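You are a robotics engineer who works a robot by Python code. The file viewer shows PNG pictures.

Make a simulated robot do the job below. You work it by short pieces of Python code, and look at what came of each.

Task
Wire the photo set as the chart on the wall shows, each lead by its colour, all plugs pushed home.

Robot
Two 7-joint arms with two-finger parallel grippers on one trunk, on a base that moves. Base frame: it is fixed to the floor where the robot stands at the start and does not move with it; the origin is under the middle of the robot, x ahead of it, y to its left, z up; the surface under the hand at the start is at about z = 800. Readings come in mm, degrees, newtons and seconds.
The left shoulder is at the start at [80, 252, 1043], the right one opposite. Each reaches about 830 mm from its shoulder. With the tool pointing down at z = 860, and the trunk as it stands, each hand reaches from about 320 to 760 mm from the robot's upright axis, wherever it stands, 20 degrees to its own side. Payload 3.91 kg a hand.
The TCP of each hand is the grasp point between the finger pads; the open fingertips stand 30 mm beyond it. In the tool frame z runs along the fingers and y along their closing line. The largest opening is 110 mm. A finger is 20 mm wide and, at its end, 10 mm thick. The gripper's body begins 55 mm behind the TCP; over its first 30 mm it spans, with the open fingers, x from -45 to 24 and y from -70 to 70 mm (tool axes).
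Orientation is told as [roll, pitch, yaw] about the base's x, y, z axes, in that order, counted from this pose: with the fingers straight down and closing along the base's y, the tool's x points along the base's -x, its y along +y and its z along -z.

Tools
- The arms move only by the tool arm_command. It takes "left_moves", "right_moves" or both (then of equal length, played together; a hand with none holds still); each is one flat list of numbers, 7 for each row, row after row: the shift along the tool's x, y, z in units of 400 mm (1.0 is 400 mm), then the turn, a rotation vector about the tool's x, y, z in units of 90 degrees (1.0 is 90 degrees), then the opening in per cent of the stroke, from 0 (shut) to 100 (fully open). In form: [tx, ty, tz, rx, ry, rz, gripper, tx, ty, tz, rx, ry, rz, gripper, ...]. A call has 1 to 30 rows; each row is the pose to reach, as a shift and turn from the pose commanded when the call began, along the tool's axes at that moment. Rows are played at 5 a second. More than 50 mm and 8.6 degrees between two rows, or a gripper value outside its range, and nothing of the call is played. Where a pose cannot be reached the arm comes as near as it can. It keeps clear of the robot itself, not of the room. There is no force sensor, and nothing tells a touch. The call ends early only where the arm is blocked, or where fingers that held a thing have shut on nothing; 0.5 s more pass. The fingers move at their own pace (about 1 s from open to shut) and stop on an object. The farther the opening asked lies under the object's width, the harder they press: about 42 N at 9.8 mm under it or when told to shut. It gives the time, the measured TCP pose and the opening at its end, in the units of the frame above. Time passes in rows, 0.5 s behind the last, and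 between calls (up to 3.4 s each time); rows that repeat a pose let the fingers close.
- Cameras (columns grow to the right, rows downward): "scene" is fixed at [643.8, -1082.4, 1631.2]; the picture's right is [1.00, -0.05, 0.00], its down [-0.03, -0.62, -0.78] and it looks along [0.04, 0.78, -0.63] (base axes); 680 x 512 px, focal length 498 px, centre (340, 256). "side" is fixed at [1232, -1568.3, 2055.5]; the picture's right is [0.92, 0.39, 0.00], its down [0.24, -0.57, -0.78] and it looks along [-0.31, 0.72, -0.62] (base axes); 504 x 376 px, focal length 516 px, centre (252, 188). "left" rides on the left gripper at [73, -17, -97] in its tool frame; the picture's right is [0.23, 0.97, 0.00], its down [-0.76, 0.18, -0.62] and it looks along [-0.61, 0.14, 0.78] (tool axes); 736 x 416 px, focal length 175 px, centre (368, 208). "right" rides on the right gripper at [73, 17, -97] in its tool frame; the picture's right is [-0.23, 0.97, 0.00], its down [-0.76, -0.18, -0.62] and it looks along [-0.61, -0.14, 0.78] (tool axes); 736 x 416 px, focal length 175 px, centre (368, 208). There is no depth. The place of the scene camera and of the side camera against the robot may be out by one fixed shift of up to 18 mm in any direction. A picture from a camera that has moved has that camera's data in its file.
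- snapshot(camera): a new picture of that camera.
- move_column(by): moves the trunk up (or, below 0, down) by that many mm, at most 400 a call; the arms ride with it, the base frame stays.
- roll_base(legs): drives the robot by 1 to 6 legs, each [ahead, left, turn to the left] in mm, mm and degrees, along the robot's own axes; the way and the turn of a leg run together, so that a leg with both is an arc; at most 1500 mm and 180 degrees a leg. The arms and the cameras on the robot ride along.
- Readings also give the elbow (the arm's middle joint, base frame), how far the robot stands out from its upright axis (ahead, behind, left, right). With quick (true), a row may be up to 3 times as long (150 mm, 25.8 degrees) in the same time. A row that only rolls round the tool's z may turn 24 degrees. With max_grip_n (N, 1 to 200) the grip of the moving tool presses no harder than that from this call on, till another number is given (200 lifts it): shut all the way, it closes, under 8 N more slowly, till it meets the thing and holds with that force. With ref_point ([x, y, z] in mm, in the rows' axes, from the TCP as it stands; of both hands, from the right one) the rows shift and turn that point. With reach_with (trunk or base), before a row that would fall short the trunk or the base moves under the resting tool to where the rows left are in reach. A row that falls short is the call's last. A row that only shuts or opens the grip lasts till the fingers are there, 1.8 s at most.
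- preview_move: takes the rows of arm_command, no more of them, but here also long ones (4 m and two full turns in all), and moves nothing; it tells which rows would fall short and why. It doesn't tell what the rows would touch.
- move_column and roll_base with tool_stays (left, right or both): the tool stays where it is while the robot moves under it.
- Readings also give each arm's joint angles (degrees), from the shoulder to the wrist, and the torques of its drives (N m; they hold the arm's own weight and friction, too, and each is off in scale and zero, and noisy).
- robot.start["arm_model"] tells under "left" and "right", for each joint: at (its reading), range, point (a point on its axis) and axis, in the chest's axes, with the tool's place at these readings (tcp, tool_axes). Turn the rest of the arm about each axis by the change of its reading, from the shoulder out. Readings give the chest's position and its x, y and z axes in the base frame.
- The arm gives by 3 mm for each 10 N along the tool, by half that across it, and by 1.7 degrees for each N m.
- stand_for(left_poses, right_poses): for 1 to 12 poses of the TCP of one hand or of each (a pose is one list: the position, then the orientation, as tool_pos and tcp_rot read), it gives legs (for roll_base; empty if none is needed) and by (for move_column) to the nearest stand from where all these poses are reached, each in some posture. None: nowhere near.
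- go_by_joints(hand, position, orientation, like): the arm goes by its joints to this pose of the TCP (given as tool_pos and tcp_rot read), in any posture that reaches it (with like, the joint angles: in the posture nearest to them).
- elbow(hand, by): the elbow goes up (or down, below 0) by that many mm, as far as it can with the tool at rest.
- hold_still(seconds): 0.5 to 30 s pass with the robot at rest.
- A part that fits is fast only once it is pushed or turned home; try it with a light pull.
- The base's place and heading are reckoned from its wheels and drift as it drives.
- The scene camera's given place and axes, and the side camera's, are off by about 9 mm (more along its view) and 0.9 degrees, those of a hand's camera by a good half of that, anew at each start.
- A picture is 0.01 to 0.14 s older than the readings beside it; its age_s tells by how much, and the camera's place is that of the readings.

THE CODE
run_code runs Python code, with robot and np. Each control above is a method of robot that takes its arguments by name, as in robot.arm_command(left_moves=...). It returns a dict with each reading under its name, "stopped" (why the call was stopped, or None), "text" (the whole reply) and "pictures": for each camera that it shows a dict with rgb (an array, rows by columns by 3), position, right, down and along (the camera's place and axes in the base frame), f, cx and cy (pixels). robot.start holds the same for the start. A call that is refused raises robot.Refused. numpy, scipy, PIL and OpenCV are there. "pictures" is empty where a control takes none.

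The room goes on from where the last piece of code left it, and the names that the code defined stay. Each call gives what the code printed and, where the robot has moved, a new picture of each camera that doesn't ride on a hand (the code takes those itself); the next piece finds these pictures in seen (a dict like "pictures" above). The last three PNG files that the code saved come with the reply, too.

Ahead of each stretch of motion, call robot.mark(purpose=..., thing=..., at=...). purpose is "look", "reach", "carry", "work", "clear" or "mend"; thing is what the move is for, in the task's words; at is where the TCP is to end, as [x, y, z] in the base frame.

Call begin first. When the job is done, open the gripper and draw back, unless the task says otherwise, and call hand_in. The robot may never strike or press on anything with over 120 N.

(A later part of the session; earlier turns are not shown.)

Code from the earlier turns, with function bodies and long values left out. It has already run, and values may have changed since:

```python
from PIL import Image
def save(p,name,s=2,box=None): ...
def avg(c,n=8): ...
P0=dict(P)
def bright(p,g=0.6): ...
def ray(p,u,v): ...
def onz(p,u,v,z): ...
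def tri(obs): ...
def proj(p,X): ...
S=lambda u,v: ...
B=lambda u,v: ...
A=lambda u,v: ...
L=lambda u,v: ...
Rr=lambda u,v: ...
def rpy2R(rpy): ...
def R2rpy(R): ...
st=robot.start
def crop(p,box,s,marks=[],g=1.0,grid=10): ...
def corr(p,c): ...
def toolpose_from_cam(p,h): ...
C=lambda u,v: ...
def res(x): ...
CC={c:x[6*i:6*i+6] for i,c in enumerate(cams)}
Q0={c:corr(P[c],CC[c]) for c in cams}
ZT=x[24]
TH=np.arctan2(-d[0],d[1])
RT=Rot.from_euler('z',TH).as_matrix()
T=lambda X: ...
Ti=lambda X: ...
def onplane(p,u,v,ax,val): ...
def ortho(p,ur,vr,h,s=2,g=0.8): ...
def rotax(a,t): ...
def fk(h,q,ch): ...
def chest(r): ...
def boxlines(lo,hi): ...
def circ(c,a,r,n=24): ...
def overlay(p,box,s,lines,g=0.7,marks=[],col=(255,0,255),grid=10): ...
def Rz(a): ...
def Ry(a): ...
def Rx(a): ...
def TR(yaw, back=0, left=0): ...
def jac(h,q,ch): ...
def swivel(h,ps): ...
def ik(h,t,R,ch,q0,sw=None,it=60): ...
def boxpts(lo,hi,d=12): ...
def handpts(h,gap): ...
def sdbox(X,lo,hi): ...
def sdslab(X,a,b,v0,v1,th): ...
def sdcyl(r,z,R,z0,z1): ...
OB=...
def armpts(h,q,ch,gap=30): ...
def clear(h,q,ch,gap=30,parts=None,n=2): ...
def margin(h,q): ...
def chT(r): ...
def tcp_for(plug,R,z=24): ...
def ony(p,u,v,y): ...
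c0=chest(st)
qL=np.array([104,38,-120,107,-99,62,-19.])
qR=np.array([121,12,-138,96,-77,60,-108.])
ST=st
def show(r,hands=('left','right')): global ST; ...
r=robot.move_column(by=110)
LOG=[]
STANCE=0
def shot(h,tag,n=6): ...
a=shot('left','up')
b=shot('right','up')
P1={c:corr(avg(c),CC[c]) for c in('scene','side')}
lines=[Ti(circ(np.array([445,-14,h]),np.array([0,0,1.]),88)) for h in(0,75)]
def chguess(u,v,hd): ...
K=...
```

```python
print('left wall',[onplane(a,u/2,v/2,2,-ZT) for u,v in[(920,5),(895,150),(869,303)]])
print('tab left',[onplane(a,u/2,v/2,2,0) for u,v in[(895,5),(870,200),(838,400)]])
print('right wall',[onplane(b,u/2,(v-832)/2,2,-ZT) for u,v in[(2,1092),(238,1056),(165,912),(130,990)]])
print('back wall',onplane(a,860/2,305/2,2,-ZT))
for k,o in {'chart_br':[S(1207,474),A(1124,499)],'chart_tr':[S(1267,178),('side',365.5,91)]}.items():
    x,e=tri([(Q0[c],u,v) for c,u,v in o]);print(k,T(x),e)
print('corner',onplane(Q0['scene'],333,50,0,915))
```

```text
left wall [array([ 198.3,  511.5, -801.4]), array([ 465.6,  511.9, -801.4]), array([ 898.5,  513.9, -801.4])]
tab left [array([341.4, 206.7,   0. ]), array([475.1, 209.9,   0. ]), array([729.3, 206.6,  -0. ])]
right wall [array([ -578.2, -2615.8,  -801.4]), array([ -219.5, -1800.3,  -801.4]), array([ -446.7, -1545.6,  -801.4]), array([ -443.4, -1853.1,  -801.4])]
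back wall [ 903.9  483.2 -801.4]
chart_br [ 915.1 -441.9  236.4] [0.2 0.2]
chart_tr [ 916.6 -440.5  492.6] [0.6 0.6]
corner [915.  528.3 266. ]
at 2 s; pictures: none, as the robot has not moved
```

```python
OB['lwall']=lambda X:520-X[:,1]
ch=chguess(265,-100,0)
for h,p,R,q0 in[('left',(655,40,300),TR(90),qL),('right',(670,-200,335),TR(-90),qR)]:
    for sw in(10,25,40):
        q,e=ik(h,np.array(p,float),R,ch,q0,sw);print(h,sw,q.round(0),margin(h,q).min().round(),clear(h,q,ch,110))
    q,e=ik(h,np.array(p,float),R,ch,q0,30)
    t,R2,_,_=fk(h,q,chest(ST));print(t,R2rpy(R2))
    globals()['ready_'+h]=(t,R2rpy(R2),q)
    qa=np.array(ST[h+'_joint angles'])
    for s in np.linspace(0,1,7):
        qq=qa+(q-qa)*s;print('  ',fk(h,qq,chT(ST))[0],clear(h,qq,chT(ST),110,n=1), clear(h,q,chguess(265*s,-100*s,-17.4*(1-s)),110,n=1))
```

```text
left 10 [141.  39. -93. 120. -66.  91.  -9.] 24.0 [(77, 'fing', 'lampK'), (136, 'upper', 'lwall')]
left 25 [ 156.   36. -111.  120.  -59.   79.  -16.] 14.0 [(77, 'fing', 'lampK'), (143, 'rail', 'lampK')]
left 40 [ 170.   30. -127.  120.  -50.   68.  -24.] 0.0 [(77, 'fing', 'lampK'), (143, 'rail', 'lampK')]
[ 388.9  139.7 1101.4] [-0. -0. 90.]
   [495.8  67.4 333.8] [(129, 'upper', 'lwall')] [(132, 'fing', 'knob')]
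   [572.5 -26.8 376.8] [(121, 'fing', 'board')] [(132, 'fing', 'knob')]
   [ 582.  -106.3  474. ] [(141, 'upper', 'lwall')] [(132, 'fing', 'knob')]
   [ 494.5 -163.8  531. ] [(145, 'upper', 'lwall')] [(134, 'fing', 'knob')]
   [ 383.5 -171.5  480.6] [(147, 'upper', 'lwall')] [(141, 'fing', 'lampK')]
   [ 349.5 -105.6  364.9] [(149, 'upper', 'lwall')] [(106, 'fing', 'lampK')]
   [412.8  18.  300. ] [(132, 'fing', 'knob')] [(77, 'fing', 'lampK')]
right 10 [141.  31. -89. 111. -64.  95.  -9.] 20.0 [(49, 'fing', 'board'), (87, 'fing', 'lampF')]
right 25 [ 155.   29. -105.  111.  -56.   84.  -15.] 15.0 [(49, 'fing', 'board'), (87, 'fing', 'lampF')]
right 40 [ 167.   25. -120.  111.  -46.   74.  -23.] 3.0 [(49, 'fing', 'board'), (87, 'fing', 'lampF')]
[ 403.9 -100.3 1136.4] [  0.  -0. -90.]
   [ 465.6 -394.7  324.1] [(93, 'fing', 'board')] [(162, 'fing', 'board')]
   [ 462.7 -349.1  342.6] [(95, 'fing', 'board')] [(114, 'fing', 'board')]
   [ 451.1 -307.7  353.1] [(103, 'fing', 'board')] [(68, 'fing', 'board')]
   [ 432.8 -272.7  356. ] [(113, 'fing', 'board')] [(43, 'fing', 'board')]
   [ 409.7 -245.6  352.8] [(126, 'fing', 'board')] [(43, 'fing', 'board')]
   [ 383.5 -226.8  345.2] [(144, 'fing', 'board')] [(44, 'fing', 'board')]
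   [ 355.9 -215.7  335. ] [(162, 'fing', 'board')] [(49, 'fing', 'board')]
at 2 s; pictures: none, as the robot has not moved
```

```python
t,rpy,q=ready_left
robot.mark(purpose='reach',thing='red lead',at=t.tolist())
try:
    r=robot.go_by_joints(hand='left',position=t.tolist(),orientation=rpy.tolist(),like=q.tolist());show(r);print(r['text'])
except robot.Refused as e: print('REF',e)
```

```text
t 9.2 stopped None base [-1.8, 0.3, -0.2] trunk [-415.0, 100.0] chest [ 39.7 -12.3 357.9] pitch 25.4
  left [414.   17.8 301.2] [-0.1  0.  73. ] gap 110.1 q [ 159.   36. -114.  120.  -58.   78.  -17.] sw 27 [(131, 'fing', 'knob'), (146, 'upper', 'lwall')]
  right [ 463.8 -394.5  326.7] [  0.    0.  -17.2] gap 110.0 q [ 120.   35.  -68.   81.  -90.  115. -134.] sw -18 [(95, 'fing', 'board'), (112, 'fing', 'strut')]
time: 9.2
left_tool_pos: [390.1, 139.9, 1102.6]
left_tcp_rot: [-0.1, 0.0, 90.3]
left_finger_gap: 110.1
left_joint angles: [159.0, 35.5, -113.7, 119.6, -57.5, 77.8, -16.7]
left_joint torques: [10.75, -2.36, 6.93, -4.77, -0.07, 0.19, 0.02]
left_elbow: [276.6, 423.9, 1342.3]
right_tool_pos: [560.0, -239.0, 1128.1]
right_tcp_rot: [0.0, 0.0, 0.1]
right_finger_gap: 110.0
right_joint angles: [120.0, 34.9, -67.7, 80.7, -90.2, 115.3, -133.5]
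right_joint torques: [19.21, -1.01, 6.88, 0.28, 0.06, -0.04, 0.0]
right_elbow: [347.5, -418.8, 1186.5]
trunk travel left (down, up): [-415.0, 100.0]
robot x, y, heading: [-1.8, 0.3, -0.2]
stands out: [613.0, 285.0, 496.0, 498.0]
chest position: [41.6, -0.0, 1159.3]
chest axes: [[0.9037, 0.0, -0.4283], [0.0, 1.0, 0.0001], [0.4283, -0.0001, 0.9037]]
at 9 s; pictures: scene, side
```

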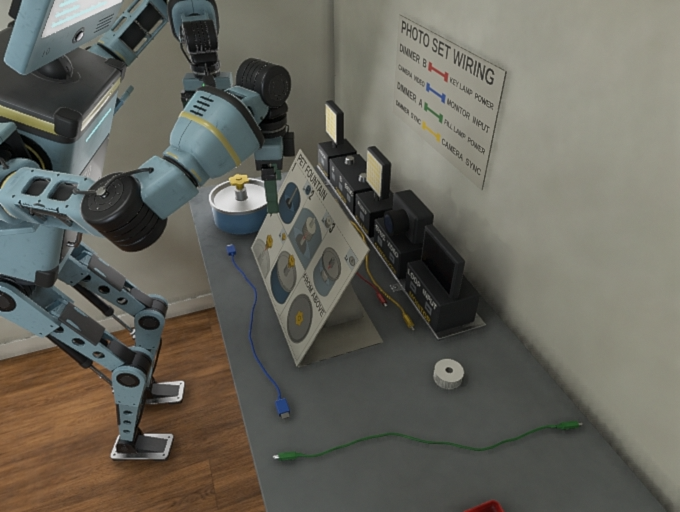

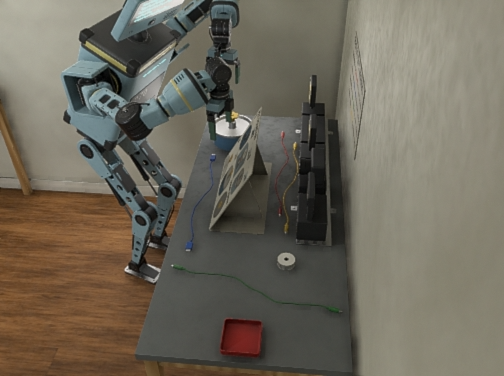

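```python
shot('left','ready')
q,e=ik('right',np.array([680,-260,340.]),TR(-80),chguess(265,-100,0),qR,32)
t,R2,_,_=fk('right',q,chest(ST));print(q,t)
robot.mark(purpose='reach',thing='red lead',at=t.tolist())
r=robot.go_by_joints(hand='right',position=t.tolist(),orientation=R2rpy(R2).tolist(),like=q.tolist());show(r)
shot('right','ready')
def leg_to(u,v,hd,frm=None):
    x,y,a=frm if frm is not None else ST['robot x, y, heading']
    X=Ti([u,v,0]);d=Rz(a).T@[X[0]-x,X[1]-y,0];return [d[0],d[1],hd+np.degrees(TH)-a]
lg=leg_to(260,-100,0);print(lg)
# arc form: constant body velocity
def arc(lg):
    w=np.radians(lg[2])
    if abs(w)<1e-4: return lg
    M=np.array([[np.sin(w),-(1-np.cos(w))],[1-np.cos(w),np.sin(w)]])/w
    return list(np.linalg.solve(M,lg[:2]))+[lg[2]]
print(arc(lg))
```

```text
[ 166.7   34.7 -120.6  112.6  -50.9   79.3  -37.5] [ 412.6 -160.  1137.3]
t 12.0 stopped None base [-1.8, 0.3, -0.2] trunk [-415.0, 100.0] chest [ 40.2 -13.1 359.8] pitch 25.2
  left [411.9  17.4 299.1] [-0.1  0.  72.5] gap 110.1 q [ 158.   36. -113.  120.  -58.   78.  -17.] sw 27 [(132, 'fing', 'knob'), (147, 'upper', 'lwall')]
  right [ 345.8 -274.5  335.8] [ -0.2  -0.  -97.4] gap 110.0 q [ 163.   36. -117.  113.  -53.   81.  -35.] sw 28 [(170, 'fing', 'board'), (174, 'fing', 'strut')]
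[np.float64(279.82883569701676), np.float64(-17.62988306216296), np.float64(17.46950471003999)]
[np.float64(274.9699508312195), np.float64(-60.153050514456574), np.float64(17.46950471003999)]
at 12 s; pictures: scene, side
```

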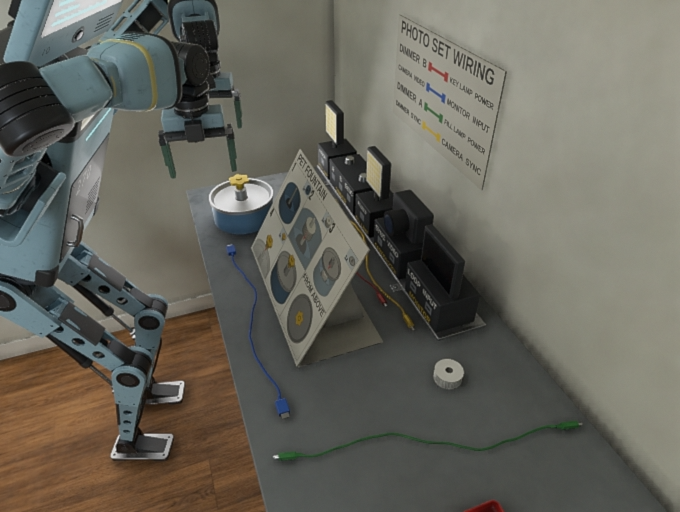

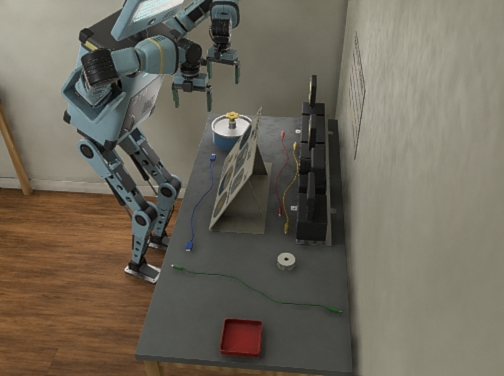

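```python
P2={c:corr(avg(c),CC[c]) for c in('scene','side')};ST2=ST
def pose(r,h): return np.array(r[h+'_tool_pos']),rpy2R(r[h+'_tcp_rot'])
t,R=pose(ST,'right')
GB=[((-24,-58,-66),(24,58,-55)),((-45,-25,-92),(-24,25,-70)),((-10,-65,-55),(10,-55,30)),((-10,55,-55),(10,65,30))]
lines=[]
for lo,hi in GB: lines+=[l@R.T+t for l in boxlines(lo,hi)]
i1=overlay(P2['scene'],(150,80,250,185),8,lines);i2=overlay(P2['scene'],(150,80,250,185),8,[])
i3=overlay(P2['side'],(165,60,220,118),14,lines);i4=overlay(P2['side'],(165,60,220,118),14,[])
def tile(ims,n=2):
    w=max(i.width for i in ims);h=max(i.height for i in ims);o=Image.new('RGB',(w*n,h*(-(-len(ims)//n))))
    for k,i in enumerate(ims): o.paste(i,(k%n*w,k//n*h))
    return o
tile([i1,i2,i3,i4]).save('a.png')
c0=chest(ST);lines=[l@c0[1].T+c0[0] for l in boxlines((-120,-160,-320),(120,160,100))]
tile([overlay(P2['scene'],(0,60,200,440),4,lines,grid=20),overlay(P2['side'],(50,30,200,280),6,lines,grid=20)]).save('b.png')
```

```text
at 12 s; pictures: a.png, b.png
```

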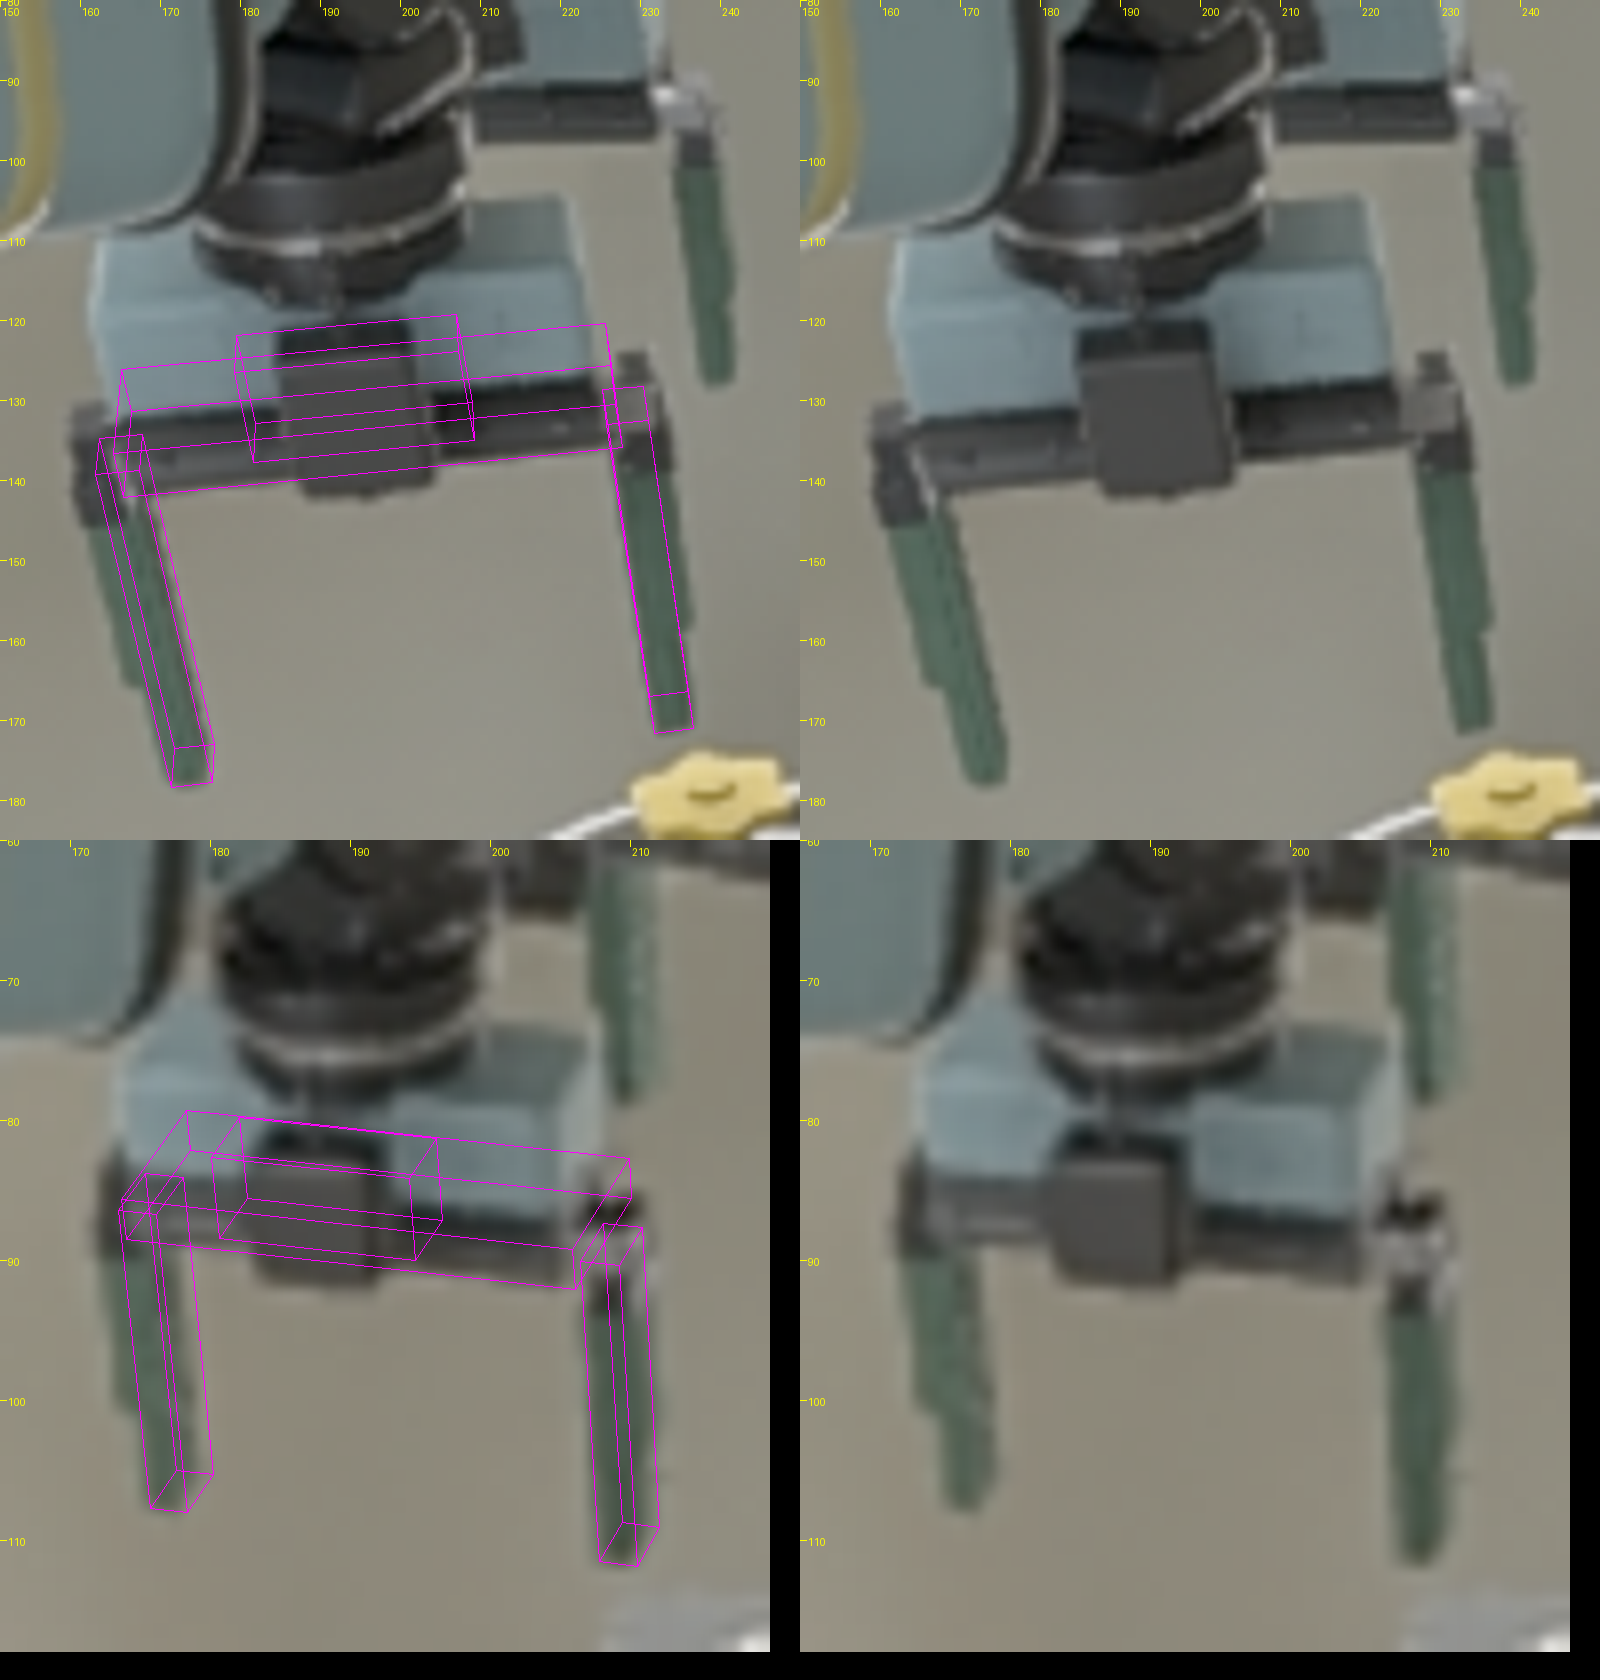

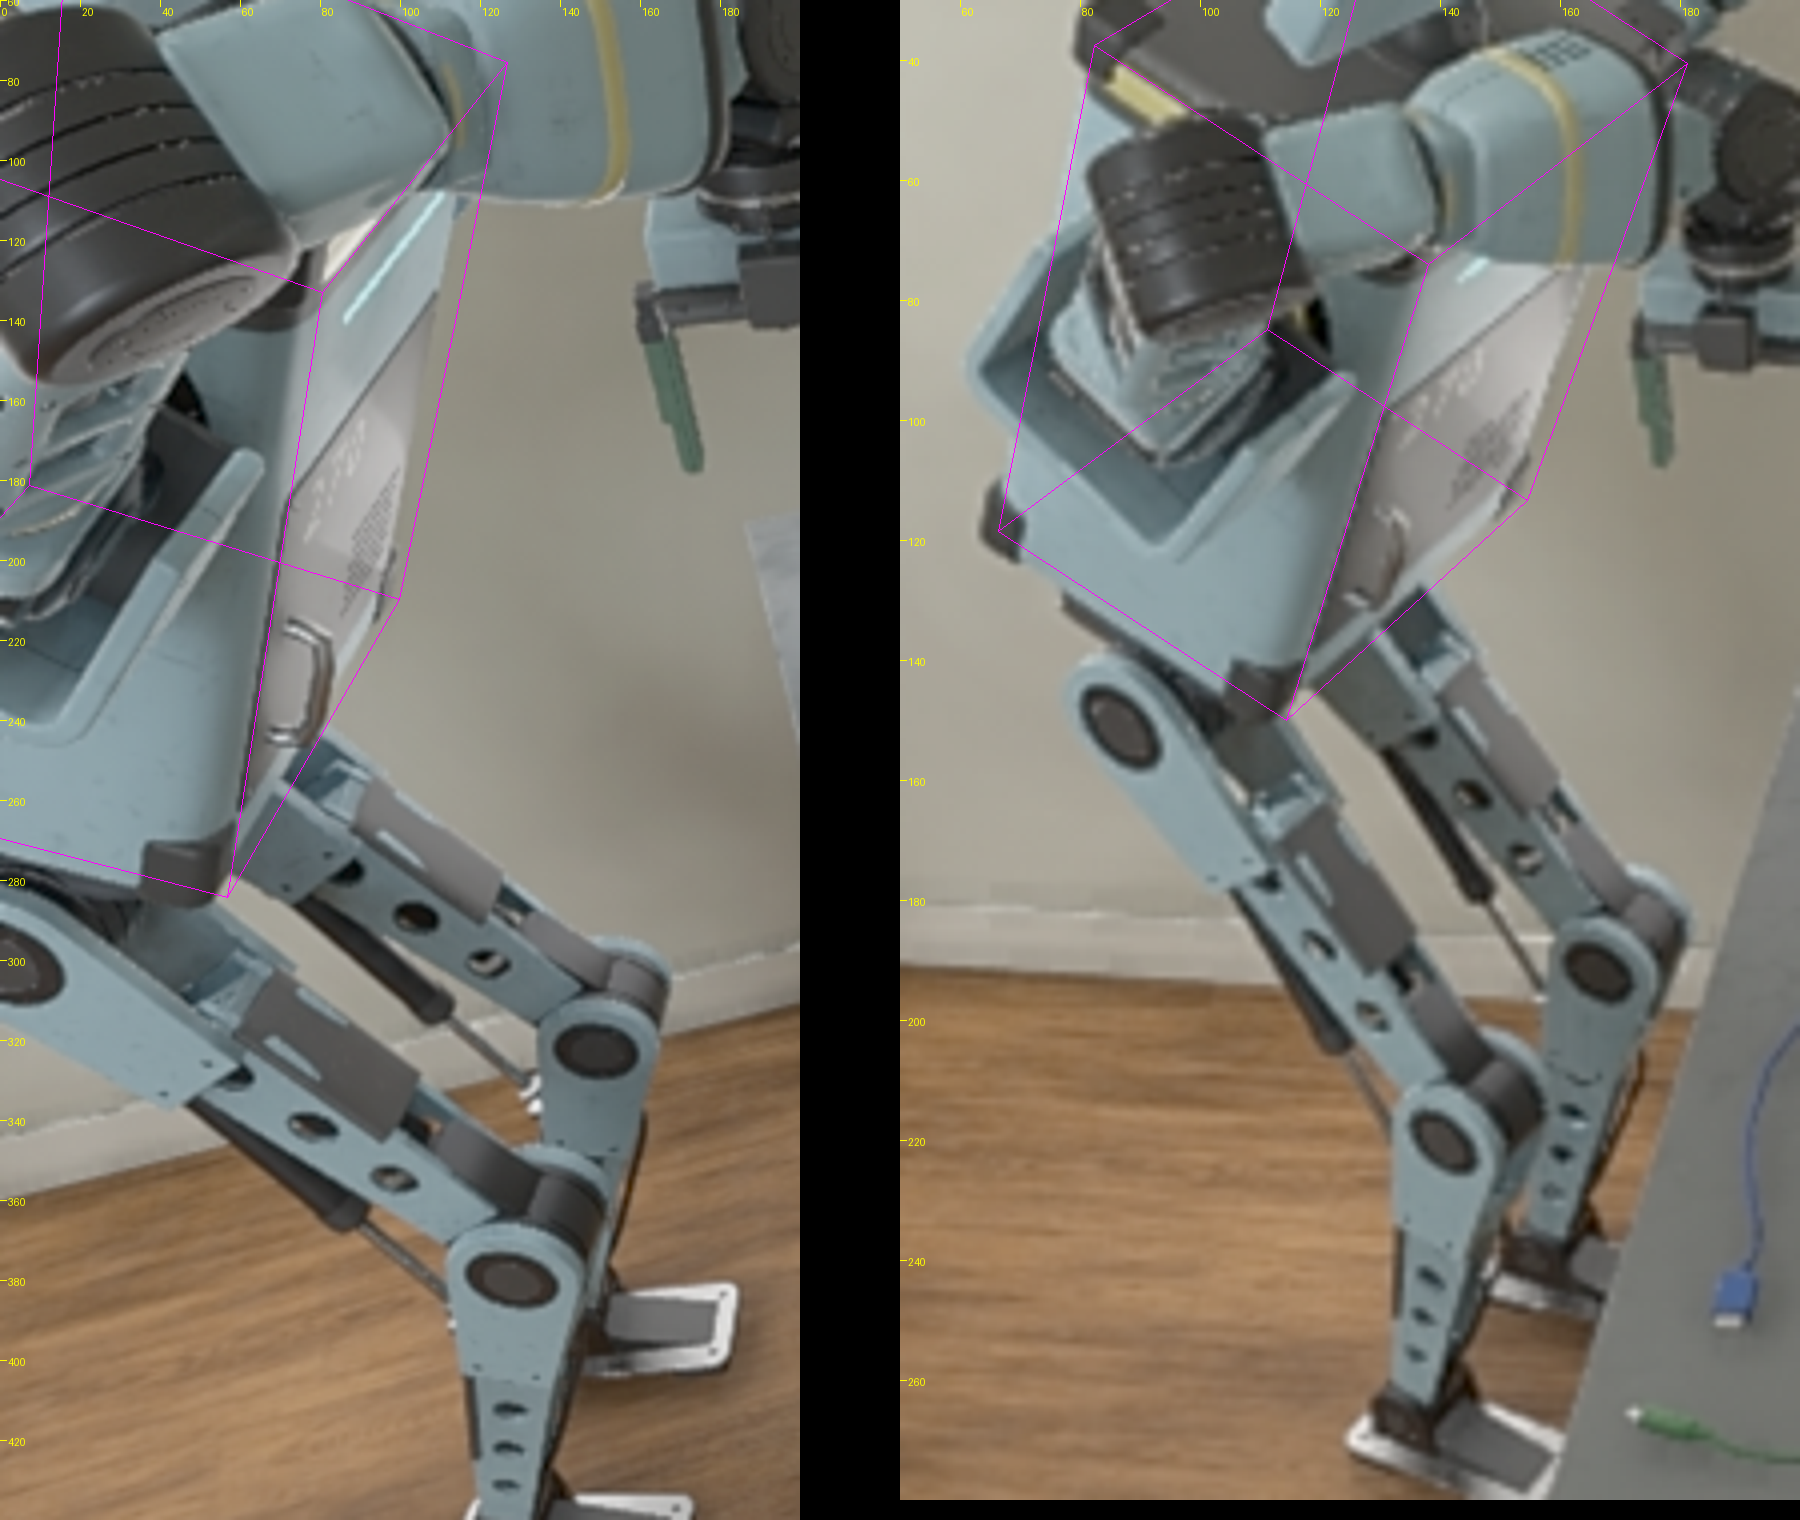

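```python
def handpts(h,gap):
    g=gap/2;sg=1 if h=='right' else -1
    return {'rail':boxpts((-24,-58,-90),(24,58,-55)),'box':boxpts((-45,-15,-90),(-24,15,-57),6),'neck':boxpts((-28,-28,-160),(28,28,-95)),'cam':boxpts((68,17*sg-22,-138),(95,17*sg+22,-100)),
     'fing':np.vstack([boxpts((-10,-g-10,5),(10,g+10,30),10),boxpts((-11,-g-15,-55),(11,g+15,5),10)])}
lg=arc(leg_to(255,-100,0));print(lg)
robot.mark(purpose='reach',thing='red lead',at=Ti([645,40,300]).tolist())
r=robot.roll_base(legs=[[float(a) for a in lg]]);show(r);STANCE=1
a=shot('left','s1');b=shot('right','s1')
def both(a,b,name='a.png'): Image.fromarray(bright(np.vstack([a['rgb'],b['rgb']]),0.8)).resize((1472,1664),Image.BICUBIC).save(name)
both(a,b)
```

```text
[np.float64(270.00874608036133), np.float64(-60.91530145416371), np.float64(17.46950471003999)]
t 18.1 stopped stopped in leg 1: the robot was blocked (the scanner: something stands in the base's way); the commanded pose is now the measured one base [158.6, -16.9, 9.9] trunk [-415.0, 99.0] chest [185.4 -70.6 359. ] pitch 25.2
  left [546.9  24.1 299.5] [-0.2  0.  82.6] gap 110.1 q [ 158.   36. -113.  120.  -58.   78.  -17.] sw 27 [(133, 'fing', 'knob'), (151, 'upper', 'lwall')]
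  right [ 532.8 -276.2  336.5] [ -0.2   0.1 -87.1] gap 110.0 q [ 163.   36. -117.  113.  -53.   81.  -35.] sw 28 [(43, 'fing', 'board'), (104, 'fing', 'strut')]
at 18 s; pictures: scene, side, a.png
```

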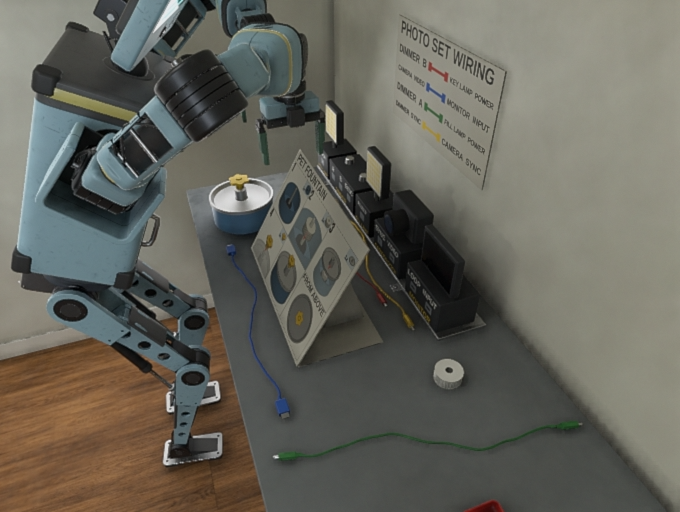

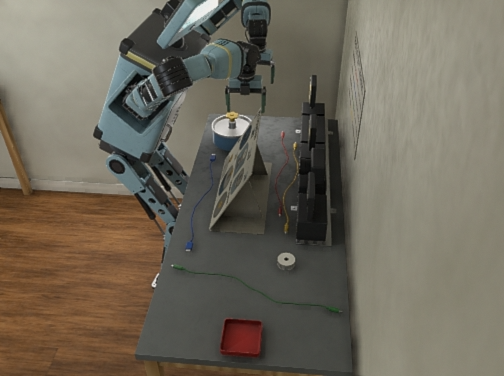

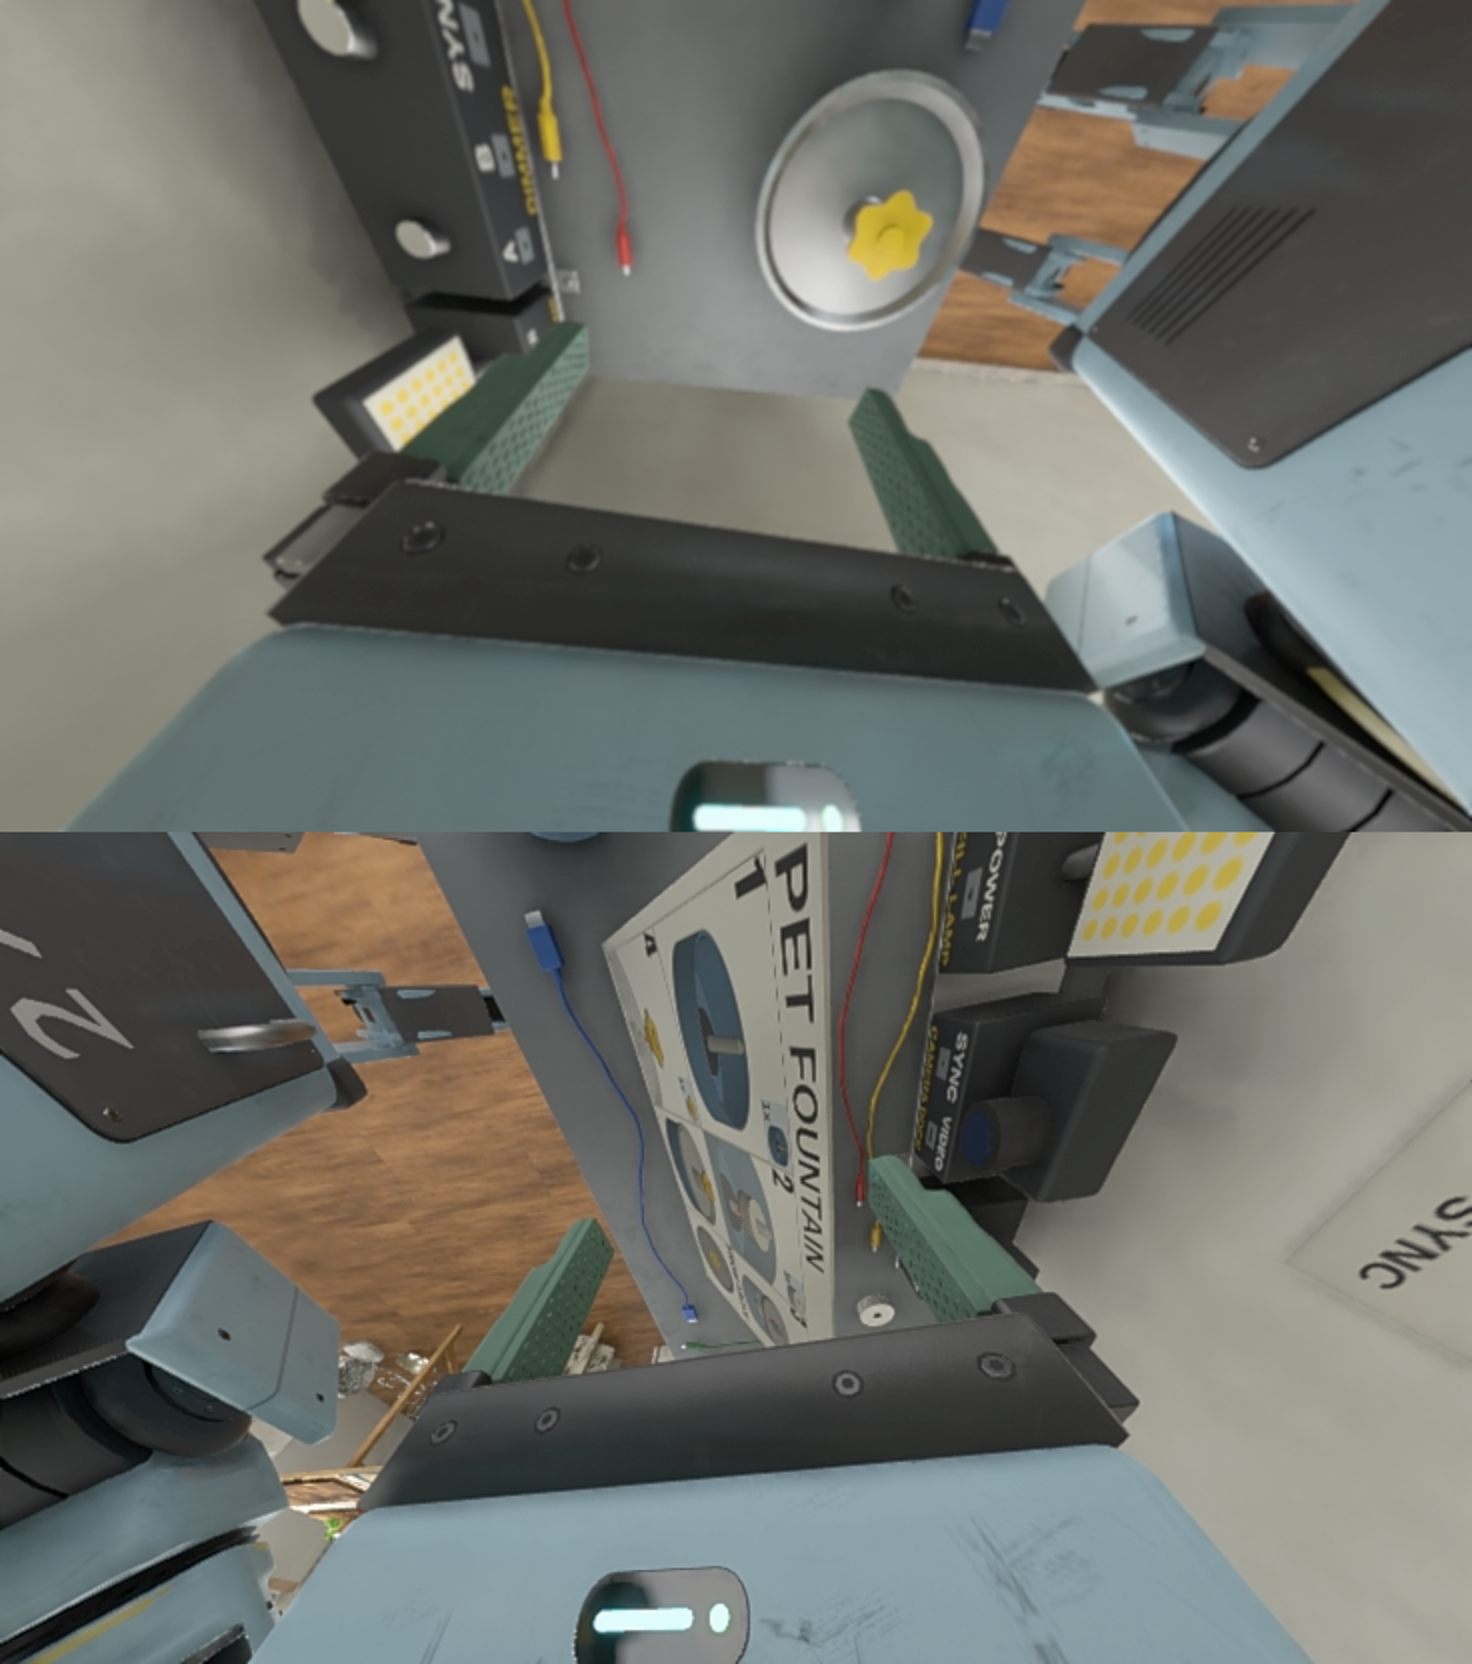

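```python
print(r['text'])
def baseT(r=None):
    x,y,a=(r or ST)['robot x, y, heading'];X=T([x,y,0]);return np.array([X[0],X[1],a-np.degrees(TH)])
print(baseT())
def after(legs):
    b=baseT()
    for lg in legs:
        w=np.radians(lg[2]);M=np.eye(2) if abs(w)<1e-4 else np.array([[np.sin(w),-(1-np.cos(w))],[1-np.cos(w),np.sin(w)]])/w
        b=b+np.r_[Rz(b[2])[:2,:2]@M@lg[:2],lg[2]]
    return b
for v in(-100,-450):
  for u in(800,850,900,950,1000,1050):
    o=R2rpy(RT@TR(0)).tolist()
    try:
        s=robot.stand_for(left_poses=[Ti([u,v+252,80]).tolist()+o],right_poses=[Ti([u,v-252,80]).tolist()+o]);print(v,u,s['text'].replace('\n',' | '),after(s['legs']) if s.get('legs') else None)
    except Exception as e: print(v,u,'E',e)
```

```text
time: 18.1
left_tool_pos: [515.1, 185.4, 1100.9]
left_tcp_rot: [-0.2, 0.0, 99.9]
left_finger_gap: 110.1
left_joint angles: [158.4, 35.6, -113.4, 119.7, -57.9, 77.8, -16.9]
left_joint torques: [11.3, -1.94, 7.17, -4.54, -0.13, 0.14, 0.04]
left_elbow: [357.9, 445.8, 1339.2]
right_tool_pos: [590.8, -105.6, 1137.9]
right_tcp_rot: [-0.2, 0.1, -69.8]
right_finger_gap: 110.0
right_joint angles: [163.3, 36.1, -116.7, 112.9, -53.3, 81.4, -35.4]
right_joint torques: [13.78, -3.35, 6.48, -4.35, 0.05, -0.1, -0.05]
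right_elbow: [486.9, -392.7, 1353.9]
trunk travel left (down, up): [-415.0, 99.0]
robot x, y, heading: [158.6, -16.9, 9.9]
stands out: [484.0, 285.0, 496.0, 501.0]
chest position: [198.0, -12.4, 1160.4]
chest axes: [[0.8906, 0.1579, -0.4264], [-0.1745, 0.9846, 0.0], [0.4199, 0.0744, 0.9045]]
stopped in leg 1: the robot was blocked (the scanner: something stands in the base's way); the commanded pose is now the measured one
[146.4 -63.2  -7.4]
-100 800 legs: [[150.0, -75.0, 0.0]] | by: 0.0 [ 285.6 -156.8   -7.4]
-100 850 legs: [[150.0, -75.0, 0.0]] | by: 0.0 [ 285.6 -156.8   -7.4]
-100 900 legs: [[150.0, -75.0, 0.0]] | by: 0.0 [ 285.6 -156.8   -7.4]
-100 950 legs: None | by: None None
-100 1000 legs: None | by: None None
-100 1050 legs: None | by: None None
-450 800 legs: [[150.0, -225.0, 0.0]] | by: 0.0 [ 266.3 -305.6   -7.4]
-450 850 legs: [[225.0, -375.0, 0.0]] | by: 0.0 [ 321.5 -464.    -7.4]
-450 900 legs: [[225.0, -375.0, 0.0]] | by: 0.0 [ 321.5 -464.    -7.4]
-450 950 legs: [[225.0, -375.0, 0.0]] | by: 0.0 [ 321.5 -464.    -7.4]
-450 1000 legs: None | by: None None
-450 1050 legs: None | by: None None
at 18 s; pictures: scene, side
```

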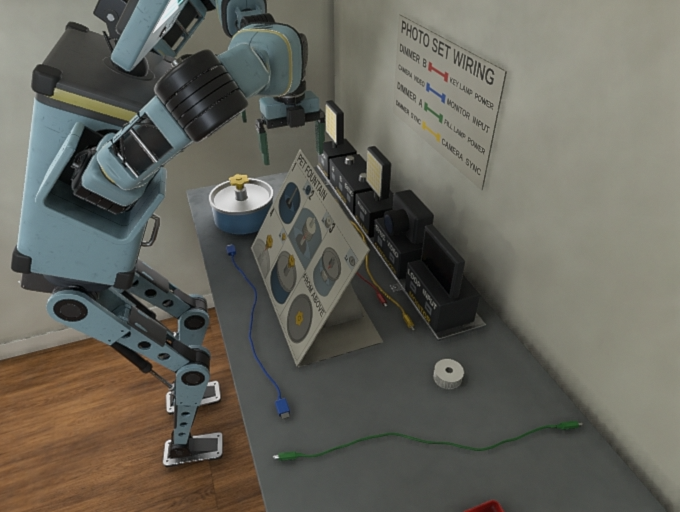

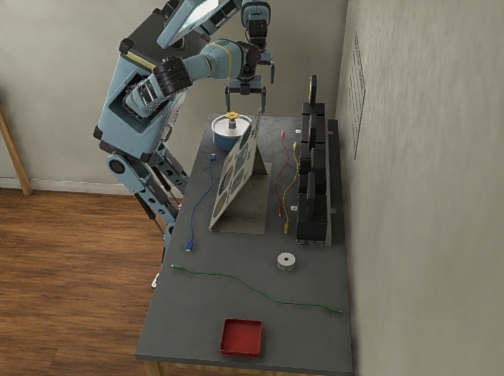

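```python
K={'redL':('left',(657,40,6),TR(90)),'drag':('left',(640,330,200),TR(90)),'redR':('right',(660,0,6),TR(-90)),'redR2':('right',(660,-40,6),TR(-90)),'redR3':('right',(660,50,6),TR(-90)),'KEY':('left',(700,139,48),TR(0)),'B':('right',(700,-26,48),TR(0)),
'yelL':('left',(714,-45,7),TR(90,15)),'DS':('left',(700,-91,48),TR(0)),'CS':('right',(695,-308,48),TR(0,0,8)),'FILL':('right',(700,-191,48),TR(0))}
for stn in[(255,-160,10),(265,-160,0)]:
    ch=chguess(*stn);print(stn)
    for k,(h,p,R) in K.items():
        o=[]
        for sw in(20,40):
            q,e=ik(h,tcp_for(p,R),R,ch,qL if h=='left' else qR,sw);o+=[q.round(0),int(margin(h,q).min()),clear(h,q,ch,parts=['wrist','fore','upper'],n=1)]
        print(k,*o,clear(h,q,ch,parts=['rail','box','cam','fing'],n=1))
```

```text
(255, -160, 10)
redL [ 119.   30. -119.  111.  -97.   64.  -18.] 28 [(80, 'fore', 'lampK')] [ 133.   20. -137.  111.  -87.   47.  -17.] 9 [(85, 'fore', 'lampK')] [(22, 'rail', 'dev')]
drag [ 166.   63. -144.  105.  -72.   79.  -70.] 2 [(52, 'fore', 'lwall')] [ 177.   49. -167.  105.  -58.   64.  -78.] -19 [(91, 'fore', 'lwall')] [(141, 'cam', 'lampK')]
redR [ 116.   -6. -115.   84.  -86.   66.    9.] 17 [(22, 'fore', 'board')] [ 127.  -12. -128.   84.  -70.   52.    5.] 10 [(30, 'fore', 'board')] [(19, 'rail', 'dev')]
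redR2 [ 117.    1. -115.   93.  -89.   65.   11.] 23 [(15, 'fore', 'board')] [ 129.   -6. -129.   93.  -75.   50.    9.] 16 [(19, 'fore', 'board')] [(19, 'rail', 'dev')]
redR3 [ 115.  -14. -114.   71.  -83.   67.    4.] 8 [(24, 'upper', 'board')] [ 125.  -20. -128.   71.  -65.   55.    0.] 2 [(53, 'fore', 'board')] [(19, 'rail', 'dev')]
KEY [ 125.   41. -118.  105.  -89.   67. -129.] 28 [(30, 'wrist', 'lampK')] [ 139.   32. -140.  105.  -76.   51. -131.] 6 [(31, 'wrist', 'lampK')] [(22, 'box', 'lampK')]
B [ 120.    0. -112.   85.  -83.   69.  -87.] 23 [(36, 'fore', 'lampF')] [ 131.   -6. -127.   85.  -67.   55.  -92.] 17 [(52, 'fore', 'lampF')] [(26, 'fing', 'dev')]
yelL [ 118.   16. -118.  106. -112.   62.   -2.] 29 [(76, 'fore', 'lampK')] [ 131.    7. -133.  106. -104.   46.    5.] 13 [(86, 'fore', 'lampK')] [(-3, 'fing', 'dev')]
DS [ 121.    8. -113.   95.  -86.   68. -105.] 31 [(46, 'wrist', 'lampF')] [ 134.    1. -128.   95.  -71.   53. -109.] 19 [(47, 'wrist', 'lampF')] [(26, 'fing', 'dev')]
CS [ 126.   43. -121.  121.  -96.   74.  -93.] 22 [(33, 'fore', 'board')] [ 142.   32. -141.  121.  -87.   56.  -92.] 5 [(42, 'wrist', 'lampF')] [(5, 'box', 'lens')]
FILL [ 124.   28. -116.  112.  -91.   66.  -87.] 30 [(33, 'wrist', 'lampF')] [ 138.   18. -134.  112.  -80.   49.  -89.] 12 [(33, 'wrist', 'lampF')] [(22, 'box', 'lampF')]
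(265, -160, 0)
redL [ 121.   44. -123.  123. -103.   64.   -9.] 21 [(68, 'fore', 'lampK')] [ 137.   32. -143.  123.  -97.   46.   -5.] 3 [(72, 'fore', 'lampK')] [(22, 'rail', 'dev')]
drag [ 210.   69. -190.  114.  -72.   78.  -71.] -43 [(53, 'fore', 'lwall')] [ 203.   53. -196.  114.  -59.   62.  -78.] -48 [(95, 'fore', 'lwall')] [(141, 'cam', 'lampK')]
redR [ 115.  -18. -114.   75.  -83.   67.    1.] 5 [(8, 'fore', 'board')] [ 126.  -24. -127.   75.  -66.   55.   -3.] 0 [(18, 'fore', 'board')] [(19, 'rail', 'dev')]
redR2 [ 116.  -11. -115.   84.  -86.   66.    4.] 12 [(2, 'fore', 'board')] [ 128.  -18. -127.   84.  -70.   52.    0.] 5 [(8, 'fore', 'board')] [(19, 'rail', 'dev')]
redR3 [ 113.  -27. -115.   60.  -80.   68.   -4.] -4 [(4, 'fore', 'board')] [ 122.  -32. -128.   60.  -61.   59.   -8.] -9 [(29, 'fore', 'board')] [(19, 'rail', 'dev')]
KEY [ 130.   57. -125.  117.  -93.   66. -122.] 21 [(29, 'wrist', 'lampK')] [ 148.   45. -151.  117.  -83.   49. -123.] -3 [(29, 'wrist', 'lampK')] [(22, 'box', 'lampK')]
B [ 119.  -12. -111.   75.  -80.   70.  -95.] 10 [(33, 'fore', 'board')] [ 130.  -18. -124.   75.  -63.   58.  -99.] 5 [(41, 'fore', 'board')] [(26, 'fing', 'dev')]
yelL [ 119.   28. -120.  117. -118.   64.    8.] 26 [(61, 'fore', 'lampK')] [ 133.   18. -137.  117. -113.   48.   17.] 9 [(74, 'fore', 'lampK')] [(-3, 'fing', 'dev')]
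DS [ 123.   21. -115.  108.  -90.   67.  -95.] 31 [(43, 'wrist', 'lampF')] [ 137.   13. -132.  108.  -78.   50.  -97.] 15 [(43, 'wrist', 'lampF')] [(26, 'fing', 'dev')]
CS [ 124.   29. -117.  113.  -93.   74.  -97.] 29 [(26, 'fore', 'board')] [ 138.   20. -135.  113.  -83.   57.  -98.] 12 [(36, 'fore', 'board')] [(5, 'box', 'lens')]
FILL [ 122.   15. -114.  104.  -88.   67.  -93.] 33 [(33, 'wrist', 'lampF')] [ 135.    7. -130.  104.  -75.   51.  -96.] 17 [(33, 'wrist', 'lampF')] [(22, 'box', 'lampF')]
at 18 s; pictures: none, as the robot has not moved
```

```python
def legs_via(pts):
    frm=ST['robot x, y, heading'];o=[]
    for u,v,hd in pts:
        o.append([float(a) for a in arc(leg_to(u,v,hd,frm))]);X=Ti([u,v,0]);frm=[X[0],X[1],hd+np.degrees(TH)]
    return o
lg=legs_via([(160,-165,2),(255,-168,10)]);print(lg)
robot.mark(purpose='reach',thing='red lead',at=Ti([614,38,300]).tolist())
r=robot.roll_base(legs=lg);show(r);STANCE=2;print(baseT())
a=shot('left','s2');b=shot('right','s2');both(a,b)
```

```text
[[18.339822623648523, -101.14428026044224, 9.369504710039989], [94.24253046039537, -12.924265688973797, 8.0]]
t 20.9 stopped None base [287.3, -88.0, 27.1] trunk [-415.0, 99.0] chest [ 290.6 -161.9  359.1] pitch 25.2
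  left [610.4  35.6 299. ] [-0.2 -0.1 99.5] gap 110.1 q [ 158.   36. -113.  120.  -58.   78.  -17.] sw 27 [(111, 'fing', 'lampK'), (152, 'fing', 'knob')]
  right [ 684.7 -256.8  336.6] [ -0.2   0.1 -70.2] gap 110.0 q [ 163.   36. -117.  113.  -53.   81.  -35.] sw 28 [(55, 'fing', 'board'), (83, 'fing', 'lampF')]
[ 248.2 -169.3    9.8]
at 21 s; pictures: scene, side, a.png
```

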